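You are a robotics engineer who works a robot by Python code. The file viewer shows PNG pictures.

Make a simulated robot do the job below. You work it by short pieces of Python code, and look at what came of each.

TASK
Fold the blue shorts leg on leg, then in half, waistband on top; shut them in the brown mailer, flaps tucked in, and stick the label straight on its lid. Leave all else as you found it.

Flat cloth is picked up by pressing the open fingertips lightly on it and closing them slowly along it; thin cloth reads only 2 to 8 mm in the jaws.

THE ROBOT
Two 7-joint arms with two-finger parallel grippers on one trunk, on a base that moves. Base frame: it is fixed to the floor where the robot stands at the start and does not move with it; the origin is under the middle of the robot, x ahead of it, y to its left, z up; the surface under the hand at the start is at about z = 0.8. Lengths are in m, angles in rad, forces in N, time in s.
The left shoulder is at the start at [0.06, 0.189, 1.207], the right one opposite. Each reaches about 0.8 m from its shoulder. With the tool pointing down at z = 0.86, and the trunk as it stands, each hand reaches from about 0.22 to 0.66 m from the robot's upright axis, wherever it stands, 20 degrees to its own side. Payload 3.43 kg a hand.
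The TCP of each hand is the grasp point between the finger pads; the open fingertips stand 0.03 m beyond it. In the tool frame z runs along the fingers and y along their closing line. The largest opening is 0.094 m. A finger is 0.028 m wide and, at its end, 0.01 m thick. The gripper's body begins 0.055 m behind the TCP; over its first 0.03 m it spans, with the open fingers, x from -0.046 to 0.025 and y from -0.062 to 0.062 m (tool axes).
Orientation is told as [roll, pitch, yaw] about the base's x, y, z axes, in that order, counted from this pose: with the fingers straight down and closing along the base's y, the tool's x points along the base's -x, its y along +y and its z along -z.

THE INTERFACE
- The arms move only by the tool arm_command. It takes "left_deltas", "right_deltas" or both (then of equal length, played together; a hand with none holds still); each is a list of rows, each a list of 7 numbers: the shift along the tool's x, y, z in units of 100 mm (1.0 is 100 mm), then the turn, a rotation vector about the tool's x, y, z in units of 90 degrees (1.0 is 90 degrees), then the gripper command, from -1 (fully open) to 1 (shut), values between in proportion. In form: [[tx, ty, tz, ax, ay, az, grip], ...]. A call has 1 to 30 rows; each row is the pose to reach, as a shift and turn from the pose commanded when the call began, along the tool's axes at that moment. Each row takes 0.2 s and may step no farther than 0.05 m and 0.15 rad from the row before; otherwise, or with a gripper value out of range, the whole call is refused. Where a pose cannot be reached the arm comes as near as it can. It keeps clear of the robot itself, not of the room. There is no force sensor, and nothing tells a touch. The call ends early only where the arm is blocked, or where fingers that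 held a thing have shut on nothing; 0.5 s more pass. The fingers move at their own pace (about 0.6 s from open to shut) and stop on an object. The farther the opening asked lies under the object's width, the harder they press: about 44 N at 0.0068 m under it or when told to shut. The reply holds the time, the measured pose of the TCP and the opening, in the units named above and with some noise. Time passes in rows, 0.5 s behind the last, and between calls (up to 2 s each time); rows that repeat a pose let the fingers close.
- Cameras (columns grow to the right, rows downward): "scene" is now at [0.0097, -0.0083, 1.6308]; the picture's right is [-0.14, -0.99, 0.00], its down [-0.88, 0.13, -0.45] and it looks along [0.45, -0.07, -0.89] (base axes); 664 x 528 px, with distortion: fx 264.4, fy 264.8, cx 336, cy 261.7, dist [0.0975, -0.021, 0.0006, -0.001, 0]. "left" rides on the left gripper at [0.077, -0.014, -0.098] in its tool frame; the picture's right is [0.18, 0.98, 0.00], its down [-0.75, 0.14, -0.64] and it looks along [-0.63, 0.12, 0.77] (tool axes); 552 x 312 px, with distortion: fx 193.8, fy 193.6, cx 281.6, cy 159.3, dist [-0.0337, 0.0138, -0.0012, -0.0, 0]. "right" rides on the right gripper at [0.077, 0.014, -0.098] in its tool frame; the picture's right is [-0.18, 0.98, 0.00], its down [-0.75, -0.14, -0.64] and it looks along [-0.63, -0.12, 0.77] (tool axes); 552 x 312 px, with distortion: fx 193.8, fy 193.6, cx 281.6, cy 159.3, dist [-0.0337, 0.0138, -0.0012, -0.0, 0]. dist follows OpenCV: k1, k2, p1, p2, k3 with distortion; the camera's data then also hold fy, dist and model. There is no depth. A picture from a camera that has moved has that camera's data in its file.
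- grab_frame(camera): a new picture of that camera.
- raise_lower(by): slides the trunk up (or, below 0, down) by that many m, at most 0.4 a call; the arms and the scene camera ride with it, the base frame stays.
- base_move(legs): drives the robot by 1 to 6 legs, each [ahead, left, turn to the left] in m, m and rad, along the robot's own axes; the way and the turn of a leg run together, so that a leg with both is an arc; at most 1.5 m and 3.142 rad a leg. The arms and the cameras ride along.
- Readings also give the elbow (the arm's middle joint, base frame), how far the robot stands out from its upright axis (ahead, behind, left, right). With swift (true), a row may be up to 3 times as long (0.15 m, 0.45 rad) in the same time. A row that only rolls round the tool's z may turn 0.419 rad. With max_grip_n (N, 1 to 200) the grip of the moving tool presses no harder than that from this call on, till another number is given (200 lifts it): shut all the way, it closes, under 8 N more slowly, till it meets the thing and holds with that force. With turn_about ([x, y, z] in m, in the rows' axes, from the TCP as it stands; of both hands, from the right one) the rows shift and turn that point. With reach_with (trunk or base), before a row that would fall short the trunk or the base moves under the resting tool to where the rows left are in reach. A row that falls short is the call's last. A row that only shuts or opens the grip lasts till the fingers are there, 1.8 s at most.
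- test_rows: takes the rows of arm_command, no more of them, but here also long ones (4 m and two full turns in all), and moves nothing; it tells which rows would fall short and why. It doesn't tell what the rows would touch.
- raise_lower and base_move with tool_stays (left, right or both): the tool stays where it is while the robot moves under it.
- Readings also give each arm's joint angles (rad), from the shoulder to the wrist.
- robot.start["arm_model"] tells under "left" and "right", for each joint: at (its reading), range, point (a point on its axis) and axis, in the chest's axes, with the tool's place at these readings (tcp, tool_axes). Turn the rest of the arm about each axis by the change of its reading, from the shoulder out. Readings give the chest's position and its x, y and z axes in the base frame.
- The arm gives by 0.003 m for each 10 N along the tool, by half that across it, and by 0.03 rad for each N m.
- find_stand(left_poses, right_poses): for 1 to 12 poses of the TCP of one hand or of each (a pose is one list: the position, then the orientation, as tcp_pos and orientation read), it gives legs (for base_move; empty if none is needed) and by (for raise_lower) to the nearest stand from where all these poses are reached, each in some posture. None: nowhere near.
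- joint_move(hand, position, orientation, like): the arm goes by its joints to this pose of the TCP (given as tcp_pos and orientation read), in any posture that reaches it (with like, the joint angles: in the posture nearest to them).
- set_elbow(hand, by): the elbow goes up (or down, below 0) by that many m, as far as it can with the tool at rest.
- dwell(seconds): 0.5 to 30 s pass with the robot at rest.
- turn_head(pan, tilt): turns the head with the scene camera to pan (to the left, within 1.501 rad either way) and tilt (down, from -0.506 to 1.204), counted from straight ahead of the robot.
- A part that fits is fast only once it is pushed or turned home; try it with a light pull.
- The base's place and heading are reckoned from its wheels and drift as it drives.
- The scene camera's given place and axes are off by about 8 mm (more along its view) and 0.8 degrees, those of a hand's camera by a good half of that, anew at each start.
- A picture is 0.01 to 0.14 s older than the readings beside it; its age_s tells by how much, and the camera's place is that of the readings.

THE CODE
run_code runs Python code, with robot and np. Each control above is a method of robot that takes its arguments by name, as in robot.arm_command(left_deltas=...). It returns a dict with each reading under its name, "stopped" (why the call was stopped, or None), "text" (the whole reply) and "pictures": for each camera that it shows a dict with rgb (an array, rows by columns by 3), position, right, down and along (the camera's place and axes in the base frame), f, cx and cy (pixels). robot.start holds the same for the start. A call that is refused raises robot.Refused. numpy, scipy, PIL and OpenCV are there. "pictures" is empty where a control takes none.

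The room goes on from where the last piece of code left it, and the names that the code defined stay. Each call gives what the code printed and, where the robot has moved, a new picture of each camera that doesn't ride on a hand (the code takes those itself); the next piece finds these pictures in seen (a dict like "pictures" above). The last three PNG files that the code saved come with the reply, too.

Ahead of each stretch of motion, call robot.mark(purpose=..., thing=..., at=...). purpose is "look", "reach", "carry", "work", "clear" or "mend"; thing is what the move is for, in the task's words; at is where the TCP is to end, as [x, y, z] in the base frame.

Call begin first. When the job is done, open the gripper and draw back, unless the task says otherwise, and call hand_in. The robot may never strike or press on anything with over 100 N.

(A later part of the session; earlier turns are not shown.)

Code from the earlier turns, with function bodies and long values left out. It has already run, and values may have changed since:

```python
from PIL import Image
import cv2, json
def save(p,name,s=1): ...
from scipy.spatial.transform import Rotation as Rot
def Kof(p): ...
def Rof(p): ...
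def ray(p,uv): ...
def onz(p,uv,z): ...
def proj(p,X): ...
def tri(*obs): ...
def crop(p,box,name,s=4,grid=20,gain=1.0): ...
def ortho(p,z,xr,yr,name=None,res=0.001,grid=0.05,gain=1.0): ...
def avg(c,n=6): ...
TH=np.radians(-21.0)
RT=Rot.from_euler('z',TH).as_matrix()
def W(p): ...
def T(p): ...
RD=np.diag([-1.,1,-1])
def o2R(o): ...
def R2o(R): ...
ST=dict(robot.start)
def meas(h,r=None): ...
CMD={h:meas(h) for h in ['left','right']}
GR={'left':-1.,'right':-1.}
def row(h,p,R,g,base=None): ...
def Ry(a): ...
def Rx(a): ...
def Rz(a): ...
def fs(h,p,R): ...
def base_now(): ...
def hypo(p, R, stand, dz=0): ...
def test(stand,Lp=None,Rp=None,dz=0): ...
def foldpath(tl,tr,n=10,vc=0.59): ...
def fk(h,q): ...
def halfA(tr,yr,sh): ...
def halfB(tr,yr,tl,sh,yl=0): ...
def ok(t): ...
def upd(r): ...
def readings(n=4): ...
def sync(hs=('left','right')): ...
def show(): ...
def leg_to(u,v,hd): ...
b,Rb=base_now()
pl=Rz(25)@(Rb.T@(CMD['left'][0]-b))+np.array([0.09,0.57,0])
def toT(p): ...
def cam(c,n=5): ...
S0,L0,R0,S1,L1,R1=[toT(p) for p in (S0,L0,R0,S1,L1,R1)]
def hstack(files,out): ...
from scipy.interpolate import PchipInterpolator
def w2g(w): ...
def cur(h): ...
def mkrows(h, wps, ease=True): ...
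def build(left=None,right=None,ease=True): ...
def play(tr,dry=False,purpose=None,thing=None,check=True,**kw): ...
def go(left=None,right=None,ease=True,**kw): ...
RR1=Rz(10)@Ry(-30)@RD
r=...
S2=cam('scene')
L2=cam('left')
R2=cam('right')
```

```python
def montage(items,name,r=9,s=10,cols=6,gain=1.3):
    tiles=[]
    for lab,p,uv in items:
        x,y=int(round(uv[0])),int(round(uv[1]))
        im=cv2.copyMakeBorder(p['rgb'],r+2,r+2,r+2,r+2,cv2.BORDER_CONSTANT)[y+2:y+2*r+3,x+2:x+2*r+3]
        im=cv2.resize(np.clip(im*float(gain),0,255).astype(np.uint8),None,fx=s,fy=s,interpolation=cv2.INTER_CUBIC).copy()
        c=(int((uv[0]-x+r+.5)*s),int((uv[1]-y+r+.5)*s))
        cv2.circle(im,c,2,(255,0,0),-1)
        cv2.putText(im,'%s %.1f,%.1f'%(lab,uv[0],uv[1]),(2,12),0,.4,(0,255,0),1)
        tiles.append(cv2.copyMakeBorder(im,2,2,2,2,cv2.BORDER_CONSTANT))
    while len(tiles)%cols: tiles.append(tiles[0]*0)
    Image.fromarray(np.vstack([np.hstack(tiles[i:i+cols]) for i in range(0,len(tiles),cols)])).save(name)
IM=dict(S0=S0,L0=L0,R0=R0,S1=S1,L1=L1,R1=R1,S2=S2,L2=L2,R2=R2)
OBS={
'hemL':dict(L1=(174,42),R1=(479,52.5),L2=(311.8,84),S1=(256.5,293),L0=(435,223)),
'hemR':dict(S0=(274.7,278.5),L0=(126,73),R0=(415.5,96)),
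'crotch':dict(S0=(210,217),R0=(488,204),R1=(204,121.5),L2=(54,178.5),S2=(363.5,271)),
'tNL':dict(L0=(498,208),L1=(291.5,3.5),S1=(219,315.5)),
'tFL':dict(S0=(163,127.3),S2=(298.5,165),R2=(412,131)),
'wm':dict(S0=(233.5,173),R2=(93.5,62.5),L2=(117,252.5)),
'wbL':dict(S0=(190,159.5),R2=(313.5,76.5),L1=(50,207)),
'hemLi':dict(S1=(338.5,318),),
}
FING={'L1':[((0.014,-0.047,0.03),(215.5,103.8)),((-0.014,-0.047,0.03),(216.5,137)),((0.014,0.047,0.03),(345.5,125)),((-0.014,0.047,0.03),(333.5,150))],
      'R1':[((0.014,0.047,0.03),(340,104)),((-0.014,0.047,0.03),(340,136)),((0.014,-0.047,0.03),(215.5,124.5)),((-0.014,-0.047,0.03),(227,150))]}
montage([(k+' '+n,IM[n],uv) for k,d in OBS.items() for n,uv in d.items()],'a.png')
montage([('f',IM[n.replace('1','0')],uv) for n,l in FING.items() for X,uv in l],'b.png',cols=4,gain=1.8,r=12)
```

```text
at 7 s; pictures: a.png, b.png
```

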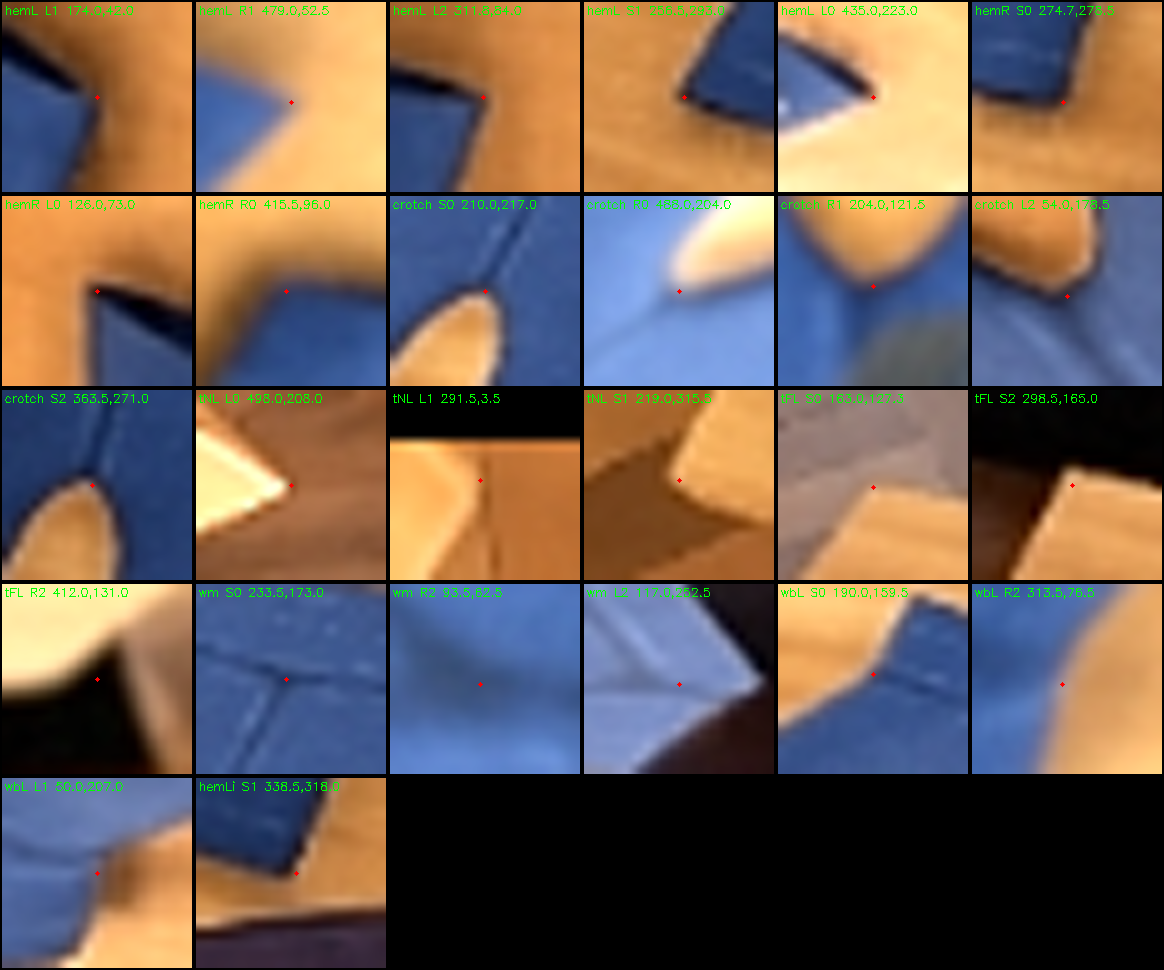

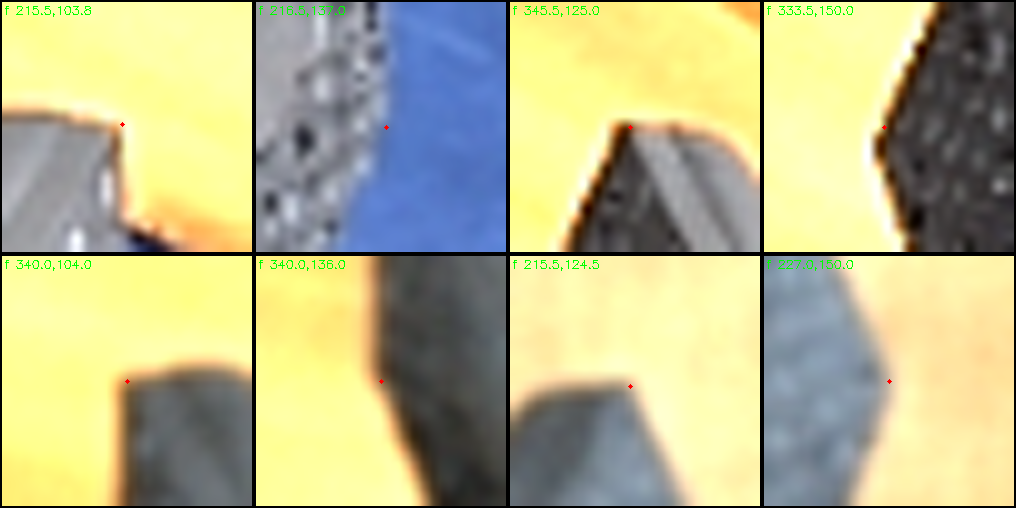

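```python
from scipy.optimize import least_squares
OBS={
'hemL':dict(L1=(174.2,42),R1=(479.8,52.5),L2=(312.2,83.8),S1=(256.2,293),L0=(435.3,222.8)),
'hemR':dict(S0=(274.8,278.8),L0=(125.3,72.5),R0=(414.5,95)),
'crotch':dict(S0=(210,217),R0=(487,203.5),R1=(204,121.3),L2=(53.5,178),S2=(363.5,270.8)),
'tNL':dict(L0=(498,208),L1=(291.8,3.0),S1=(218,315.3)),
'tFL':dict(S0=(163,127.3),S2=(298,163.3),R2=(408.5,132.5)),
'wm':dict(S0=(233.3,173),R2=(93.5,62.5),L2=(115,253)),
'wbL':dict(S0=(190.3,159),R2=(313.5,75),L1=(50.3,206)),
}
FING={'L':[((0.014,-0.047,0.03),(215.3,104.1)),((-0.014,-0.047,0.03),(216.3,135.5)),((0.014,0.047,0.03),(344.3,124.5)),((-0.014,0.047,0.03),(332.5,152))],
      'R':[((0.014,0.047,0.03),(339.4,103.8)),((-0.014,0.047,0.03),(339.3,135)),((0.014,-0.047,0.03),(215.7,124.2)),((-0.014,-0.047,0.03),(227.3,150.7))]}
# nominal camera pose in the tool frame
def camtool(p,h,pose):
    P0,Rr=pose; q=dict(p); q['position']=Rr.T@(p['position']-P0)
    for k in ['right','down','along']: q[k]=Rr.T@p[k]
    return q
m=readings(8)
CT={'L':camtool(cam('left',8),'left',(T(m['left'][0]),RT.T@m['left'][1])),'R':camtool(cam('right',8),'right',(T(m['right'][0]),RT.T@m['right'][1]))}
for k in CT: print(k,CT[k]['position'],Rof(CT[k]),proj(CT[k],[X for X,uv in FING[k]]).round(1).tolist())
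def corr(p,c):
    q=dict(p); R=Rof(p).T
    q['position']=p['position']+R@c[:3]
    R2=R@Rot.from_rotvec(c[3:]).as_matrix()
    q['right'],q['down'],q['along']=R2.T
    return q
def rigid(p,d,c0=np.zeros(3)):
    q=dict(p); R=Rot.from_euler('z',d[2]).as_matrix()
    q['position']=R@(p['position']-c0)+c0+np.array([d[0],d[1],0])
    for k in ['right','down','along']: q[k]=R@p[k]
    return q
names=list(OBS)
X0=np.array([tri(*[(IM[n],uv) for n,uv in OBS[k].items()])[0] for k in names])
hn=[n for n in IM if n[0]!='S']
def unpack(x):
    C={'L':x[0:6],'R':x[6:12],'S':x[12:18]}; od=x[18:21]; e=x[21:21+6*len(hn)].reshape(-1,6); X=x[21+6*len(hn):].reshape(-1,3)
    return C,od,e,X
def res(x):
    C,od,e,X=unpack(x); r=[]
    cams={}
    for n,p in IM.items():
        q=corr(p,C[n[0]])
        if n in hn: q=corr(q,e[hn.index(n)])
        if n[1]=='0': q=rigid(q,od)
        cams[n]=q
    for k,Xk in zip(names,X):
        for n,uv in OBS[k].items(): r+=list((proj(cams[n],Xk)[0]-uv)/0.7)
    for k in 'LR':
        for Xf,uv in FING[k]: r+=list((proj(corr(CT[k],C[k]),Xf)[0]-uv)/0.8)
    for k,s,a in [('L',0.003,0.005),('R',0.003,0.005),('S',0.006,0.009)]: r+=list(C[k][:3]/s)+list(C[k][3:]/a)
    r+=list(od/[0.01,0.01,0.015]); r+=list((e/[0.0015,0.0015,0.0015,0.004,0.004,0.004]).ravel())
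    r.append((X[names.index('tNL'),2]-X[names.index('tFL'),2])/0.001)
    r.append((X[names.index('hemL'),2]-X[names.index('hemR'),2])/0.001)
    return np.array(r)
sol=least_squares(res,np.r_[np.zeros(21+6*len(hn)),X0.ravel()],x_scale=0.003)
C,od,e,X=unpack(sol.x)
print('cost',sol.cost,len(sol.fun));print(C,od)
for k,Xk in zip(names,X): print(k,Xk)
print(sol.fun[:64].round(1))
```

```text
L [ 0.0769 -0.0151 -0.0977] [[ 0.1843  0.9829 -0.0007]
 [-0.7543  0.1409 -0.6411]
 [-0.63    0.1187  0.7674]] [[219.6, 103.3], [220.1, 136.6], [347.2, 125.1], [334.1, 153.9]]
R [ 0.077   0.0146 -0.0975] [[-0.1844  0.9828 -0.001 ]
 [-0.7539 -0.1422 -0.6415]
 [-0.6307 -0.1175  0.7671]] [[344.1, 103.2], [343.5, 136.6], [216.3, 125.2], [229.4, 154.0]]
cost 16.903869004246648 125
{'L': array([ 0.0023,  0.0006,  0.0012,  0.0026, -0.0012,  0.0107]), 'R': array([ 0.0019,  0.0016, -0.0043, -0.0007,  0.003 , -0.0065]), 'S': array([ 0.0028, -0.0034,  0.0021,  0.0095,  0.0034, -0.0001])} [-0.0029  0.0041 -0.0047]
hemL [0.3353 0.9114 0.8029]
hemR [0.327  0.275  0.8029]
crotch [0.5213 0.5945 0.798 ]
tNL [0.2352 0.9951 0.7953]
tFL [0.9375 0.9954 0.7954]
wm [0.751  0.5944 0.7991]
wbL [0.7767 0.7879 0.8027]
[-0.2  0.5  0.1 -0.2 -0.  -0.2  0.1 -0.1 -0.1 -0.2  0.3 -0.1  0.1 -0.2
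  0.1  0.2 -0.1 -0.2  0.2 -0.3 -0.4  0.4  0.1 -0.3 -0.3 -0.  -0.2  0.3
  0.1 -0.1  0.  -0.  -0.4 -0.4  0.1 -0.  -0.2 -0.4 -0.   0.1  0.   0.
 -0.  -0.   0.4  0.6  0.4  0.4 -0.2 -0.8  0.1 -1.2  0.5  1.6  0.3 -0.9
 -0.7  1.3 -0.1 -1.  -0.3  0.6 -0.5 -0.8]
at 7 s; pictures: none, as the robot has not moved
```

```python
CAL={'left':C['L'].copy(),'right':C['R'].copy(),'scene':C['S'].copy()}
def cam(c,n=5): return corr(toT(avg(c,n)),CAL[c])
ZT=0.795
R2c=corr(R2,CAL['right']);L1c=corr(L1,CAL['left']);S0c=rigid(corr(S0,CAL['scene']),od)
print(tri((R2c,(304,104.5)),(L1c,(44,217)),(S0c,(194,151.5))))
print(onz(R2c,(257,97),0.80),onz(R2c,(93,106),0.80),onz(S0c,(283.8,170),0.806),onz(S0c,(281,177.5),0.803))
RR1=Rz(4)@Ry(-30)@RD
g=w2g(0.065)
pL=np.array([0.360,0.915-0.0325,0.8245]); pR=np.array([0.783,0.796-0.0325,0.8275])
r=go(left=[(4,pL+[0,0,0.02],RD,g),(4,pL,RD,g)],right=[(4,pR+[-0.003,0,0.022],RR1,g),(4,pR,RR1,g)],purpose='reach',thing='blue shorts')
show()
L3=cam('left');R3=cam('right');save(L3,'b.png',2);save(R3,'c.png',2)
```

```text
(array([0.8134, 0.7836, 0.8118]), array([0.0038, 0.0023, 0.0018]))
[0.8064 0.7269 0.8   ] [0.8036 0.5462 0.8   ] [0.8109 0.3946 0.806 ] [0.7709 0.3949 0.803 ]
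left T [0.3589 0.8813 0.8324] rpy [ 0.1 -0.2  0.2] w 0.064 err mm [-1.1 -1.2  7.9] deg [-0.  -0.2  0.2] q [-0.09  0.81  0.6   1.74  0.02 -0.01 -0.38]
right T [0.7821 0.7619 0.831 ] rpy [ -0.2 -30.2   4.1] w 0.0661 err mm [-0.9 -1.6  3.5] deg [-0.2 -0.1 -0. ] q [-0.18  1.69  0.03  0.44 -0.51  0.58  0.93]
stand [0.0943 0.5778] 25.2 chest z 1.2072 t 9.7 stopped None
at 10 s; pictures: scene, b.png, c.png
```

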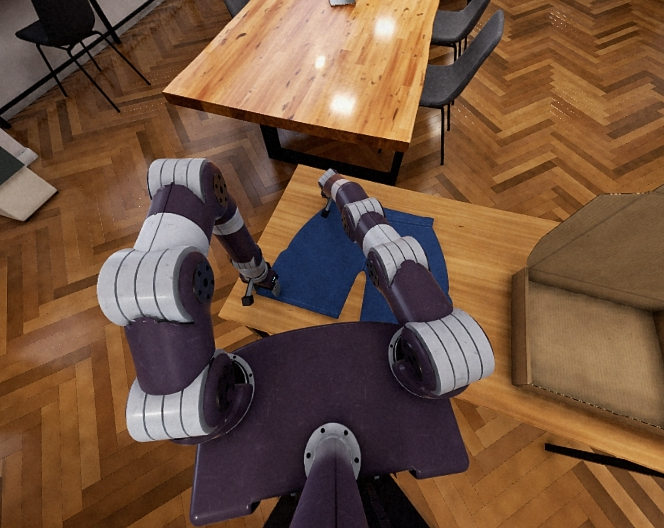

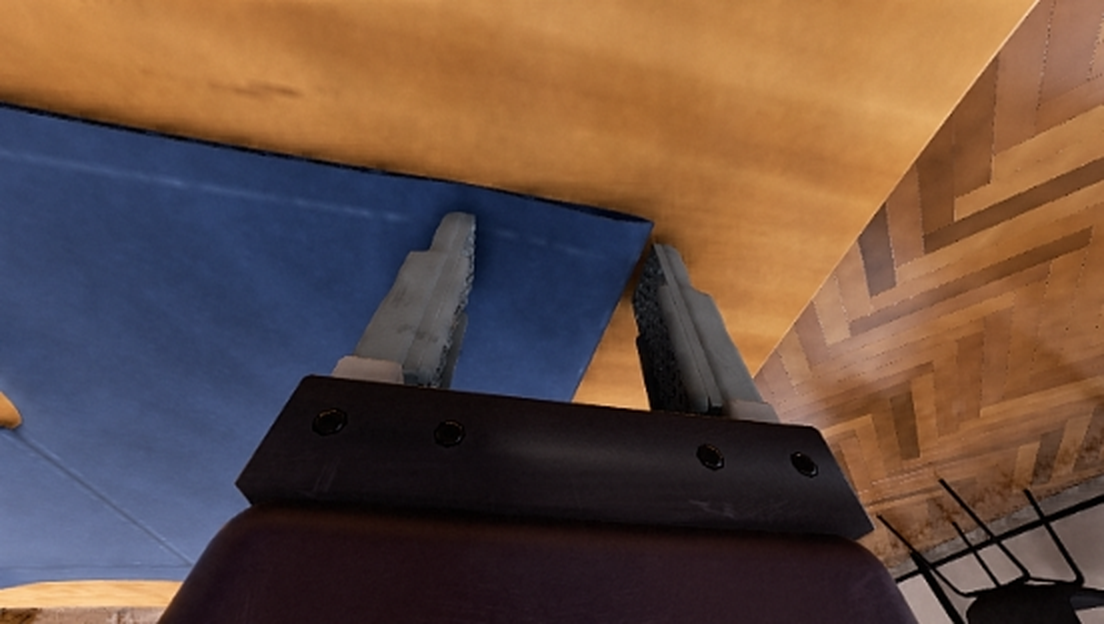

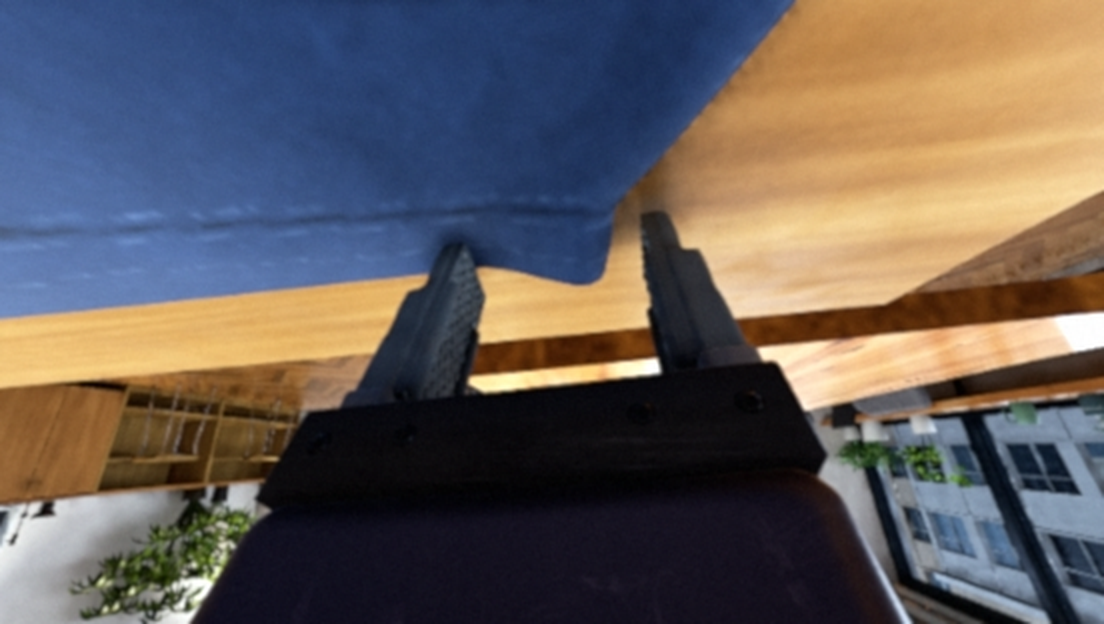

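```python
def pinch_rows(h,w0,sign,z=None,steps=None,hold=3):
    # the finger on the `sign` side of tool y stays put
    p,R=cur(h); out=[]; y=R[:,1]
    ws=steps or list(np.arange(w0-0.008,0.0139,-0.008))
    for w in ws+[0.0]*hold:
        q=p+sign*y*(w0-max(w,0.006))/2
        if z is not None: q[2]=z
        out.append((q,R,w2g(w)))
    return out
r=play({'left':pinch_rows('left',0.065,-1,0.829),'right':pinch_rows('right',0.065,-1,0.8275)},purpose='work',thing='blue shorts')
show()
L3=cam('left');R3=cam('right');save(L3,'b.png',2);save(R3,'c.png',2)
```

```text
left T [0.3603 0.8531 0.8329] rpy [-0.1 -0.1  0.1] w 0.0065 err mm [0.3 0.1 3.9] deg [-0.1 -0.1  0.1] q [-0.18  0.7   0.79  1.64  0.02  0.02 -0.29]
right T [0.7844 0.7344 0.8314] rpy [  0.1 -30.    4.2] w 0.0075 err mm [-0.6  0.3  3.9] deg [0.1 0.  0.3] q [-0.13  1.52  0.19  0.58 -0.58  0.46  0.98]
stand [0.0943 0.5778] 25.2 chest z 1.2074 t 11.5 stopped None
at 12 s; pictures: scene, b.png, c.png
```

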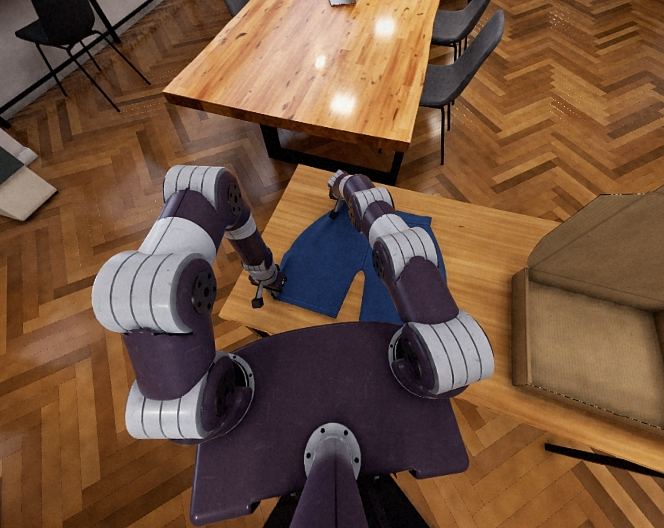

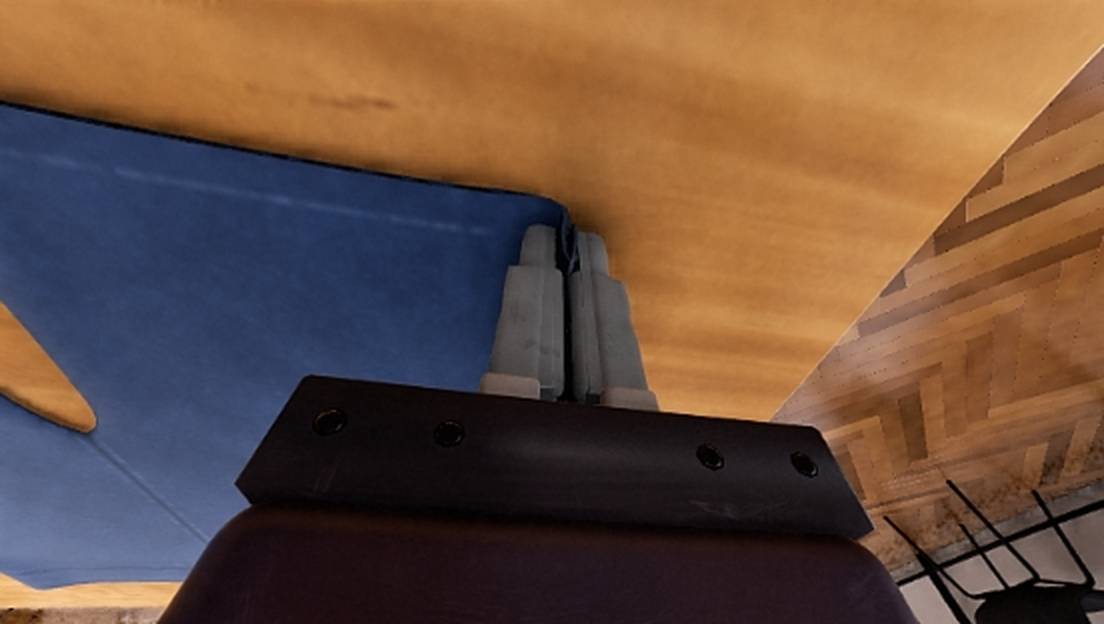

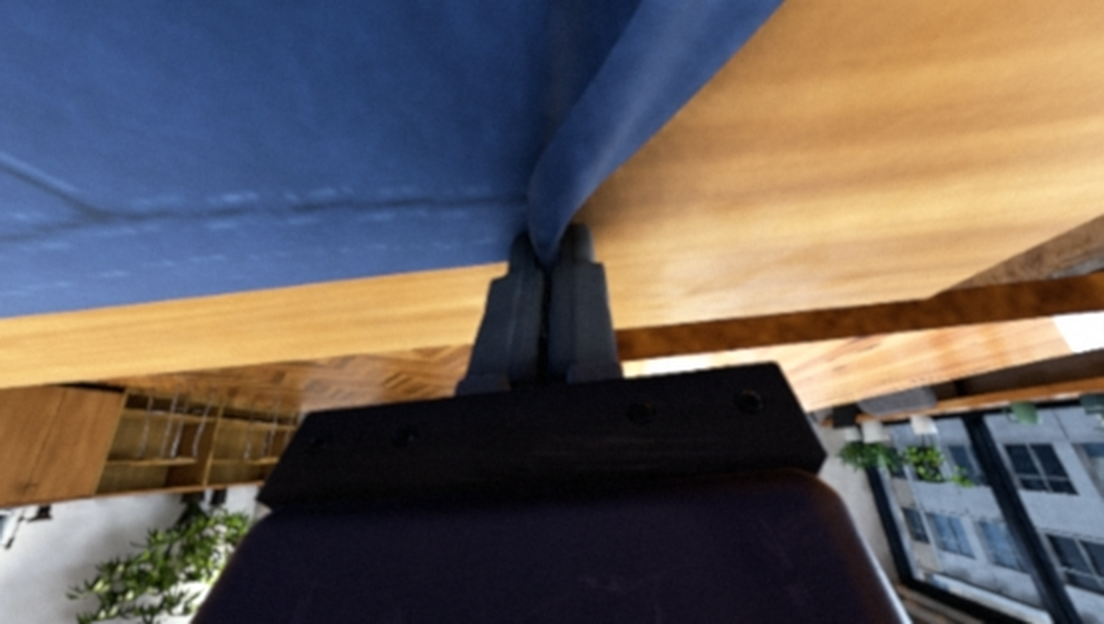

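```python
r=go(left=[(4,[0.360,0.835,0.875],RD,1),(7,[0.361,0.725,1.005],RD,1)],right=[(4,[0.785,0.728,0.85],RR1,1),(7,[0.784,0.704,0.897],RR1,1)],purpose='work',thing='blue shorts')
show()
S3=cam('scene');L3=cam('left');R3=cam('right');crop(S3,(200,140,500,360),'a.png',4,grid=0,gain=1.3);save(L3,'b.png',2);save(R3,'c.png',2)
```

```text
left T [0.3601 0.7232 1.0066] rpy [0.1 0.  0.1] w 0.0065 err mm [-0.9 -1.8  1.6] deg [ 0.1 -0.   0.1] q [-0.61  0.12  0.69  1.93 -0.01  0.39  0.18]
right T [0.7837 0.7021 0.8983] rpy [ -0.1 -29.8   4.2] w 0.0073 err mm [-0.3 -1.9  1.3] deg [-0.   0.2  0.2] q [-0.08  1.16  0.36  0.84 -0.64  0.38  1.  ]
stand [0.0942 0.5777] 25.2 chest z 1.2072 t 14.2 stopped None
at 15 s; pictures: scene, a.png, b.png, c.png
```

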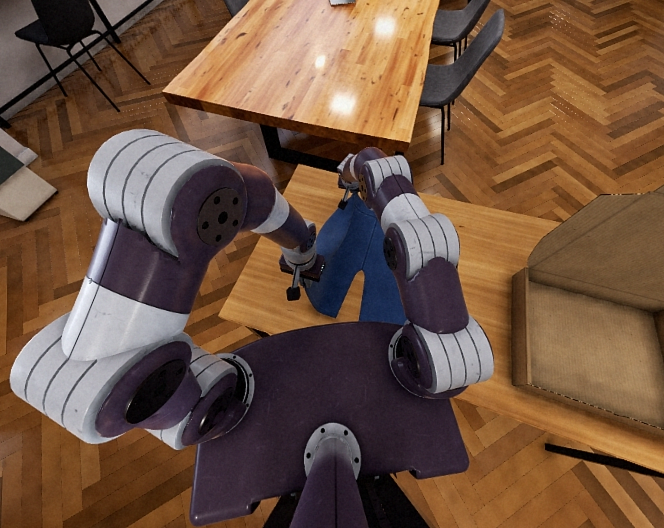

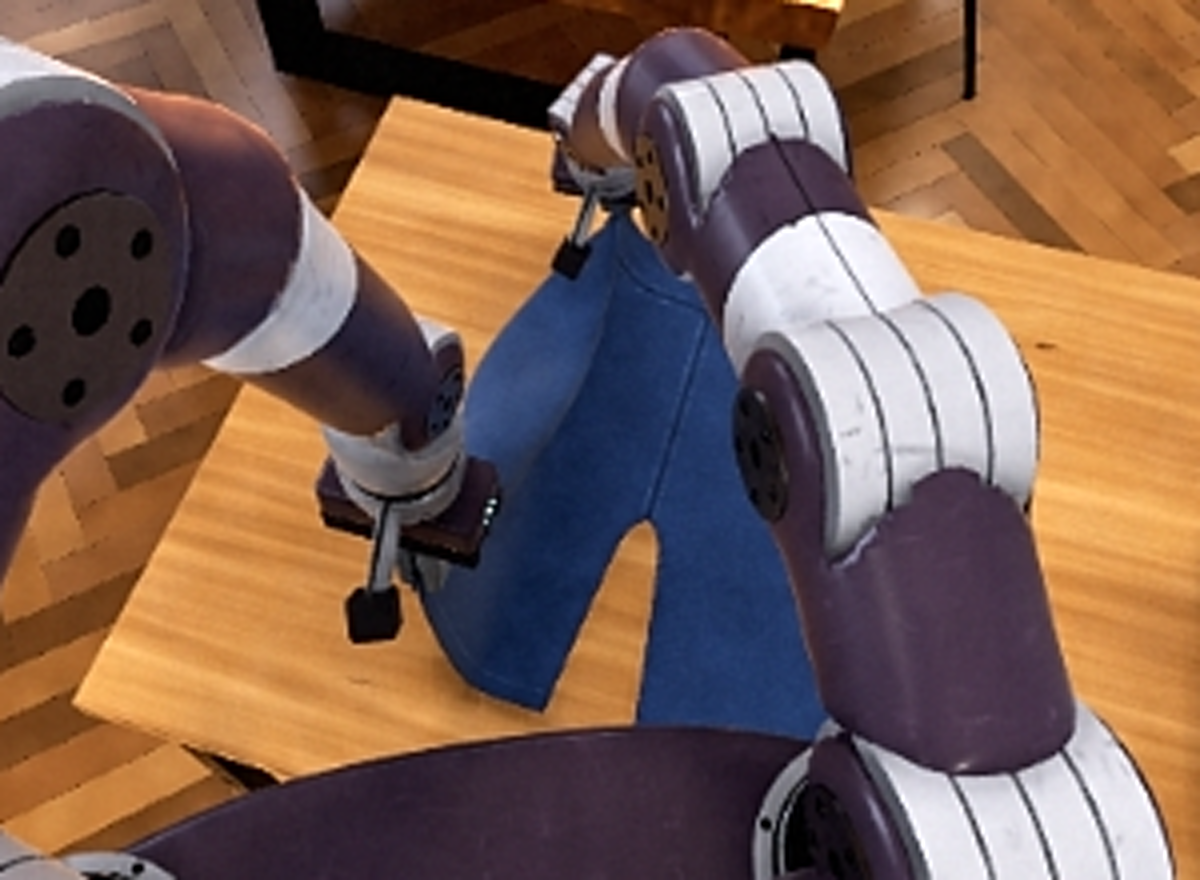

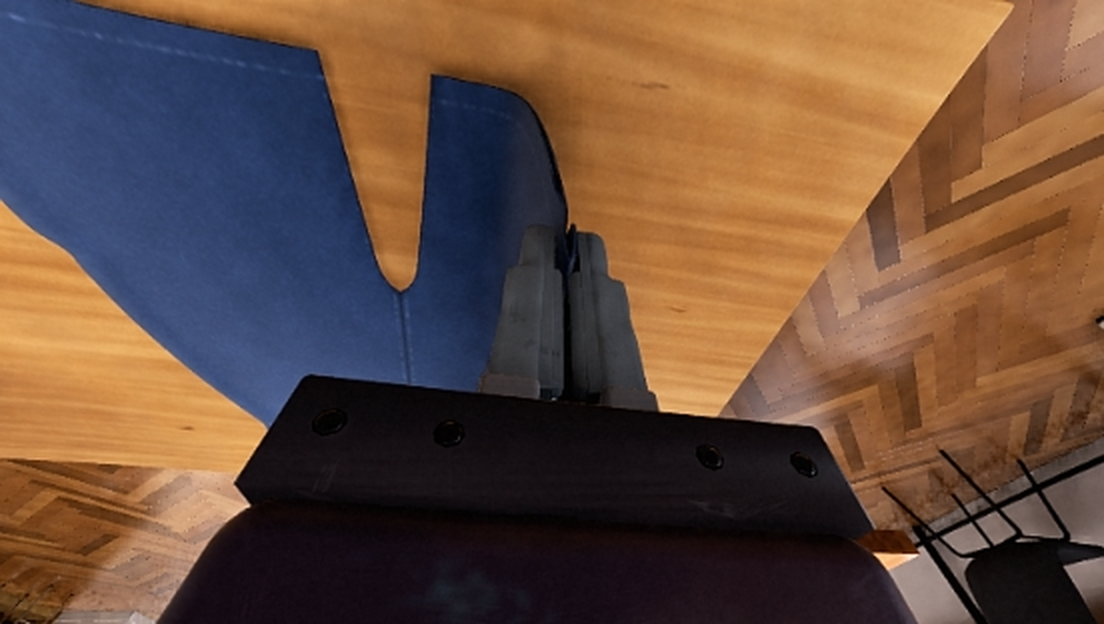

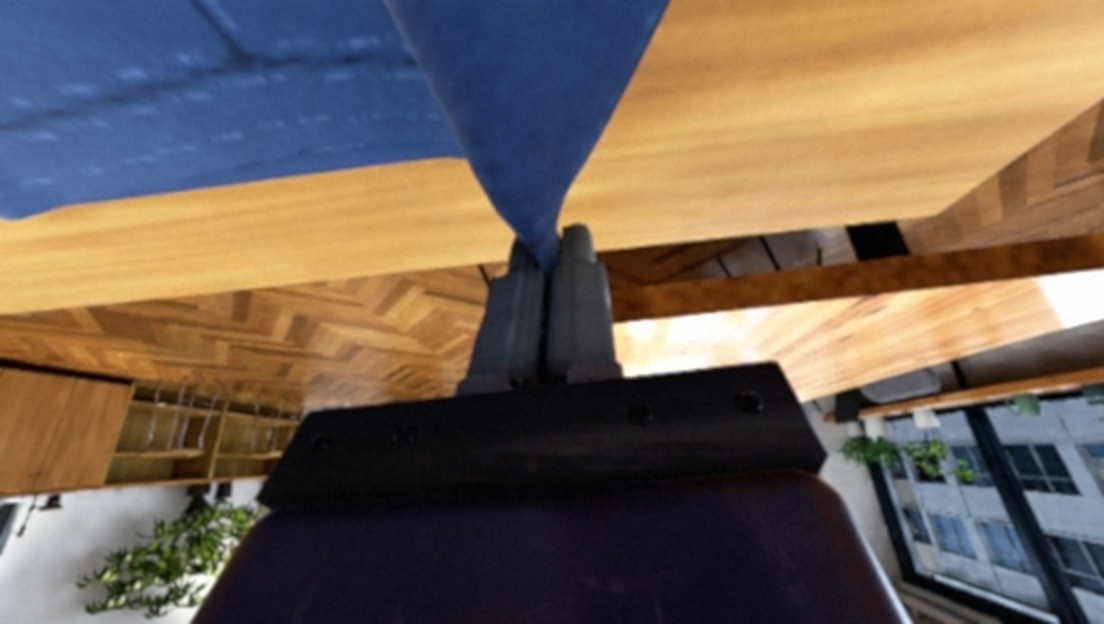

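```python
stB=(0.075,0.355,25.2)
d=np.array([stB[0]-0.0942,stB[1]-0.5777,0])
Lp=[(cur('left')[0]+d,RD),(np.array([0.358,0.40,0.93]),RD),(np.array([0.356,0.338,0.85]),RD),(np.array([0.356,0.25,0.84]),RD),(np.array([0.36,0.25,0.90]),RD)]
Rp=[(cur('right')[0]+d,RR1),(np.array([0.784,0.465,0.87]),RR1),(np.array([0.784,0.455,0.85]),RR1),(np.array([0.784,0.37,0.84]),RR1),(np.array([0.77,0.37,0.9]),RR1)]
t=test(stB,Lp,Rp);print(t)
if 'every row' in t:
    robot.mark(purpose='work',thing='blue shorts',at=list(map(float,W(Lp[0][0]))))
    r=upd(robot.base_move(legs=[leg_to(*stB)]))
    sync();show()
    S4=cam('scene');L4=cam('left');R4=cam('right');crop(S4,(160,110,460,340),'a.png',4,grid=0,gain=1.3);save(L4,'b.png',2);save(R4,'c.png',2)
```

```text
left hand would fall short: row 4, 5 (row 4: the arm would meet the robot's body; short by 0.007 m and 0.0 rad)
at 15 s; pictures: scene
```

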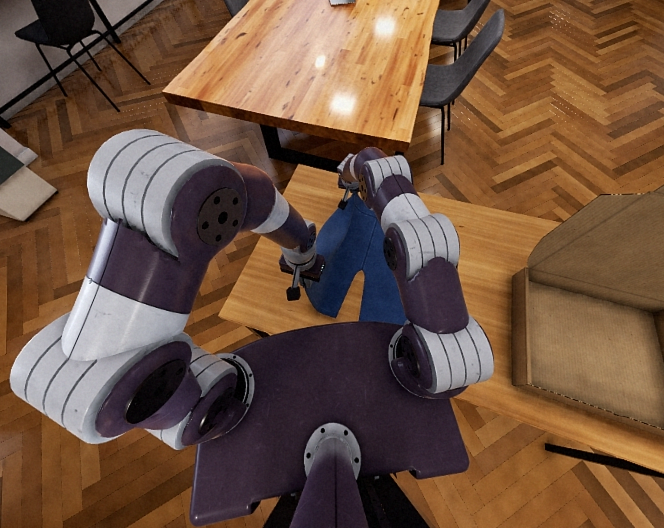

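```python
for stB in [(0.062,0.355,25.2),(0.055,0.355,25.2)]:
    d=np.array([stB[0]-0.0942,stB[1]-0.5777,0])
    Lp[0]=(cur('left')[0]+d,RD);Rp[0]=(cur('right')[0]+d,RR1)
    t=test(stB,Lp,Rp);print(stB,t)
    if 'every row' in t: break
if 'every row' in t:
    robot.mark(purpose='work',thing='blue shorts',at=list(map(float,W(Lp[0][0]))))
    r=upd(robot.base_move(legs=[leg_to(*stB)]))
    sync();show()
    S4=cam('scene');L4=cam('left');R4=cam('right');crop(S4,(160,110,460,340),'a.png',4,grid=0,gain=1.3);save(L4,'b.png',2);save(R4,'c.png',2)
```

```text
(0.062, 0.355, 25.2) left hand would fall short: row 5 (row 5: the arm would meet the robot's body; short by 0.014 m and 0.0 rad)
(0.055, 0.355, 25.2) left hand would fall short: row 5 (row 5: the arm would meet the robot's body; short by 0.014 m and 0.0 rad)
at 15 s; pictures: scene
```

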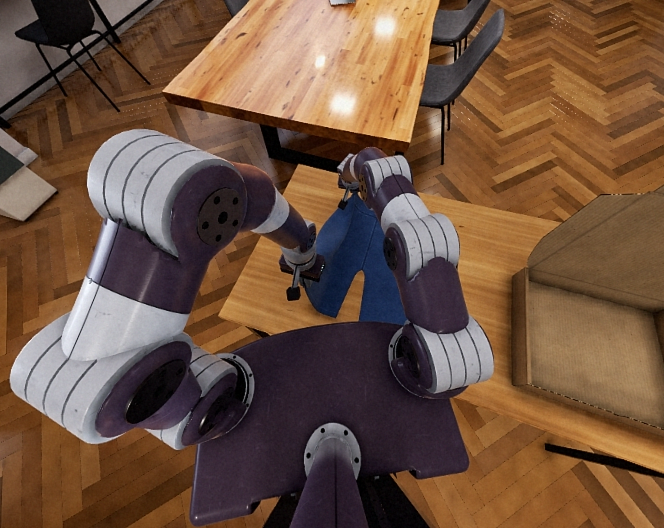

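```python
stB=(0.066,0.355,25.2)
d=np.array([stB[0]-0.0942,stB[1]-0.5777,0])
Lp[0]=(cur('left')[0]+d,RD);Rp[0]=(cur('right')[0]+d,RR1)
Lp[3]=(np.array([0.36,0.255,0.838]),RD)
Lp[4]=(np.array([0.39,0.28,0.89]),RD)
t=test(stB,Lp,Rp);print(stB,t)
if 'every row' in t:
    robot.mark(purpose='work',thing='blue shorts',at=list(map(float,W(Lp[0][0]))))
    r=upd(robot.base_move(legs=[leg_to(*stB)]))
    sync();show()
    S4=cam('scene');L4=cam('left');R4=cam('right');crop(S4,(160,110,460,340),'a.png',4,grid=0,gain=1.3);save(L4,'b.png',2);save(R4,'c.png',2)
```

```text
(0.066, 0.355, 25.2) every row is in reach
left T [0.3317 0.4943 1.0068] rpy [ 0.1 -0.1  0.1] w 0.0065 err mm [0. 0. 0.] deg [0. 0. 0.] q [-0.61  0.12  0.69  1.93 -0.    0.39  0.18]
right T [0.7546 0.4735 0.8988] rpy [  0.4 -30.1   4. ] w 0.0073 err mm [0. 0. 0.] deg [0. 0. 0.] q [-0.08  1.15  0.37  0.84 -0.65  0.37  1.02]
stand [0.0681 0.3479] 25.5 chest z 1.2072 t 17.6 stopped None
at 18 s; pictures: scene, a.png, b.png, c.png
```

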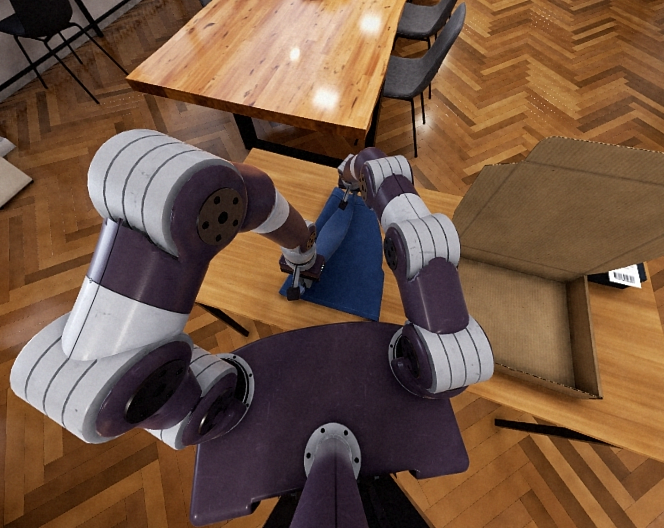

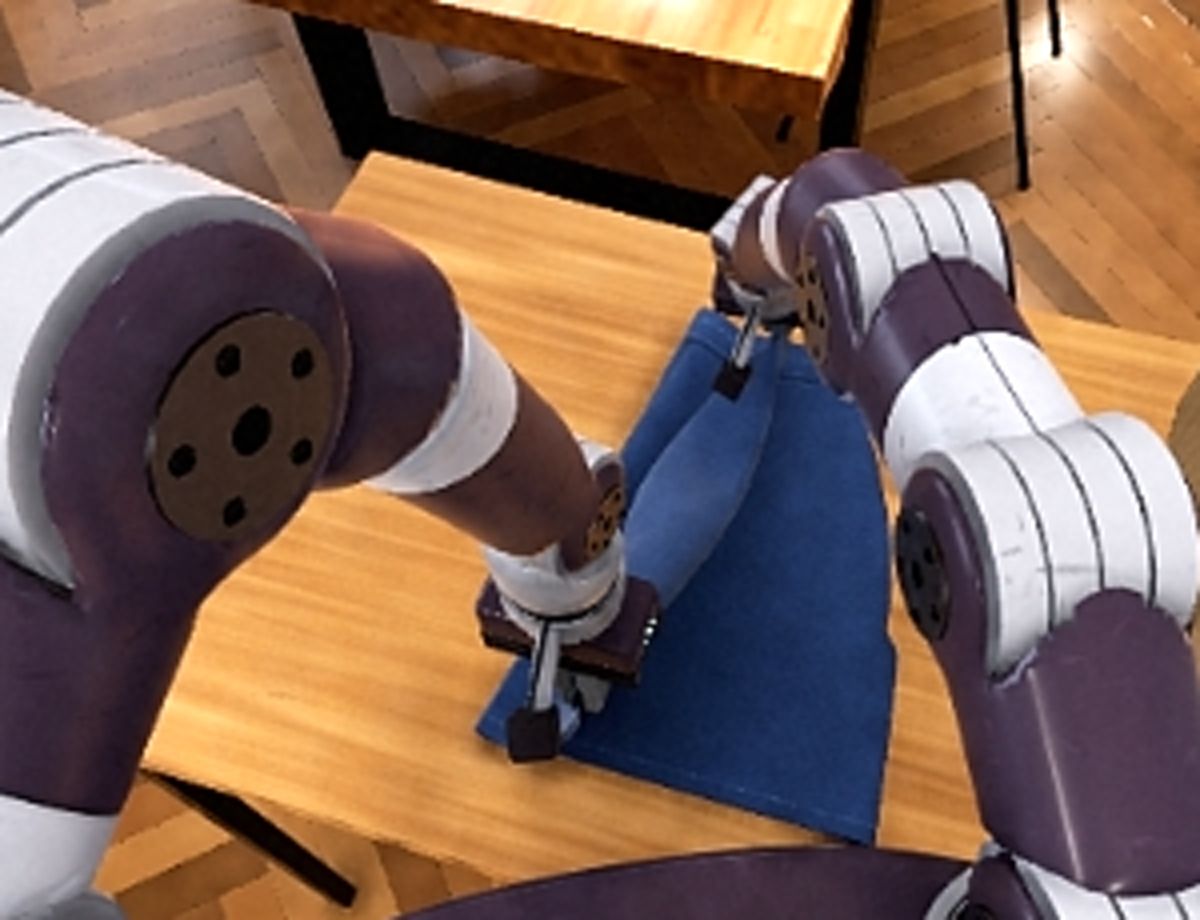

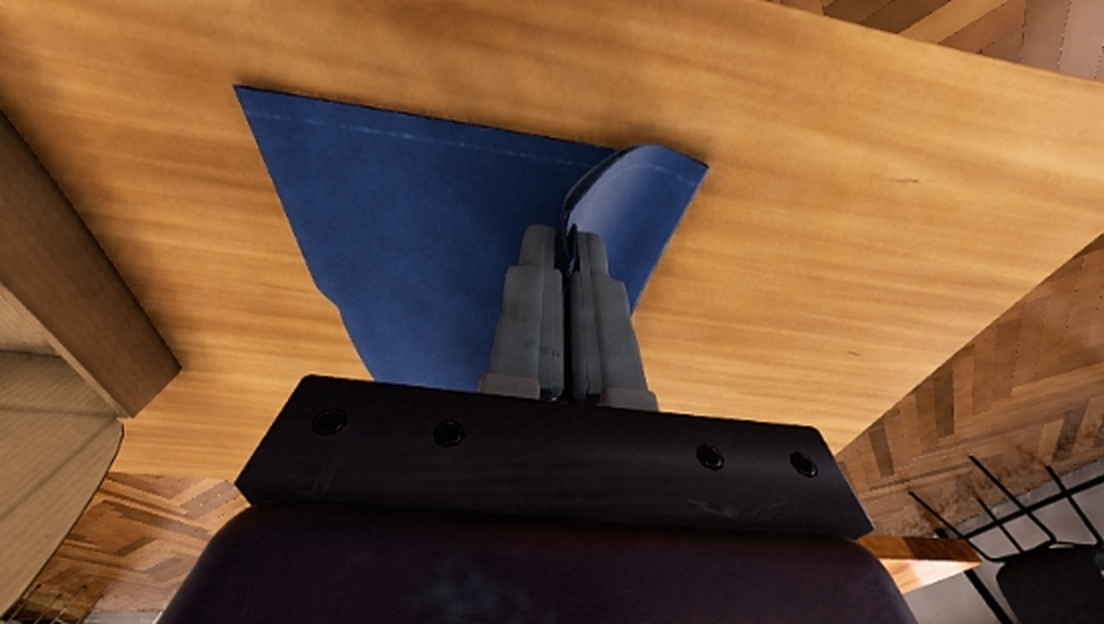

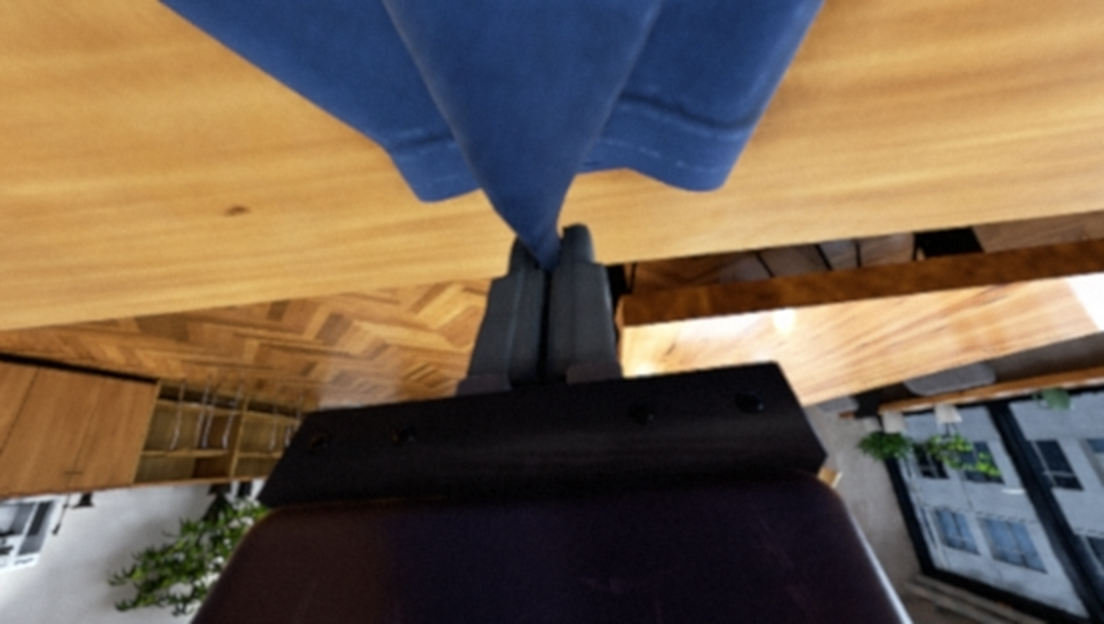

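```python
print('hemR L',onz(L4,(116.3,42.5),0.803),'S',onz(S4,(378,320.5),0.803))
print('upper inner',onz(L4,(354,83.5),0.80),onz(S4,(279,292.5),0.80))
print('hem mid',onz(L4,(300,74),0.80))
print('waist R',onz(R4,(210,100),0.812),onz(R4,(194,75),0.803), 'fold',onz(R4,(360,93),0.815))
print('table corner',onz(S4,(252,147.5),ZT),onz(L4,(420,1),ZT),onz(L4,(550,41),ZT))
ortho(S4,0.8,(0.2,0.95),(0.15,0.75),'t1.png');ortho(L4,0.8,(0.2,0.95),(0.15,0.75),'t2.png');ortho(R4,0.805,(0.2,0.95),(0.15,0.75),'t3.png')
hstack(['t1.png','t2.png','t3.png'],'a.png')
crop(S4,(440,125,664,410),'b.png',4,gain=1.3)
crop(L4,(260,50,380,170),'c.png',7,gain=1.5)
```

```text
hemR L [0.3383 0.2727 0.803 ] S [0.3371 0.2792 0.803 ]
upper inner [0.335  0.6139 0.8   ] [0.3314 0.6138 0.8   ]
hem mid [0.3363 0.528  0.8   ]
waist R [0.7972 0.4057 0.812 ] [0.7705 0.4014 0.803 ] fold [0.8136 0.5655 0.815 ]
table corner [0.9338 0.9939 0.795 ] [0.2254 0.6563 0.795 ] [0.2351 0.8612 0.795 ]
at 18 s; pictures: a.png, b.png, c.png
```

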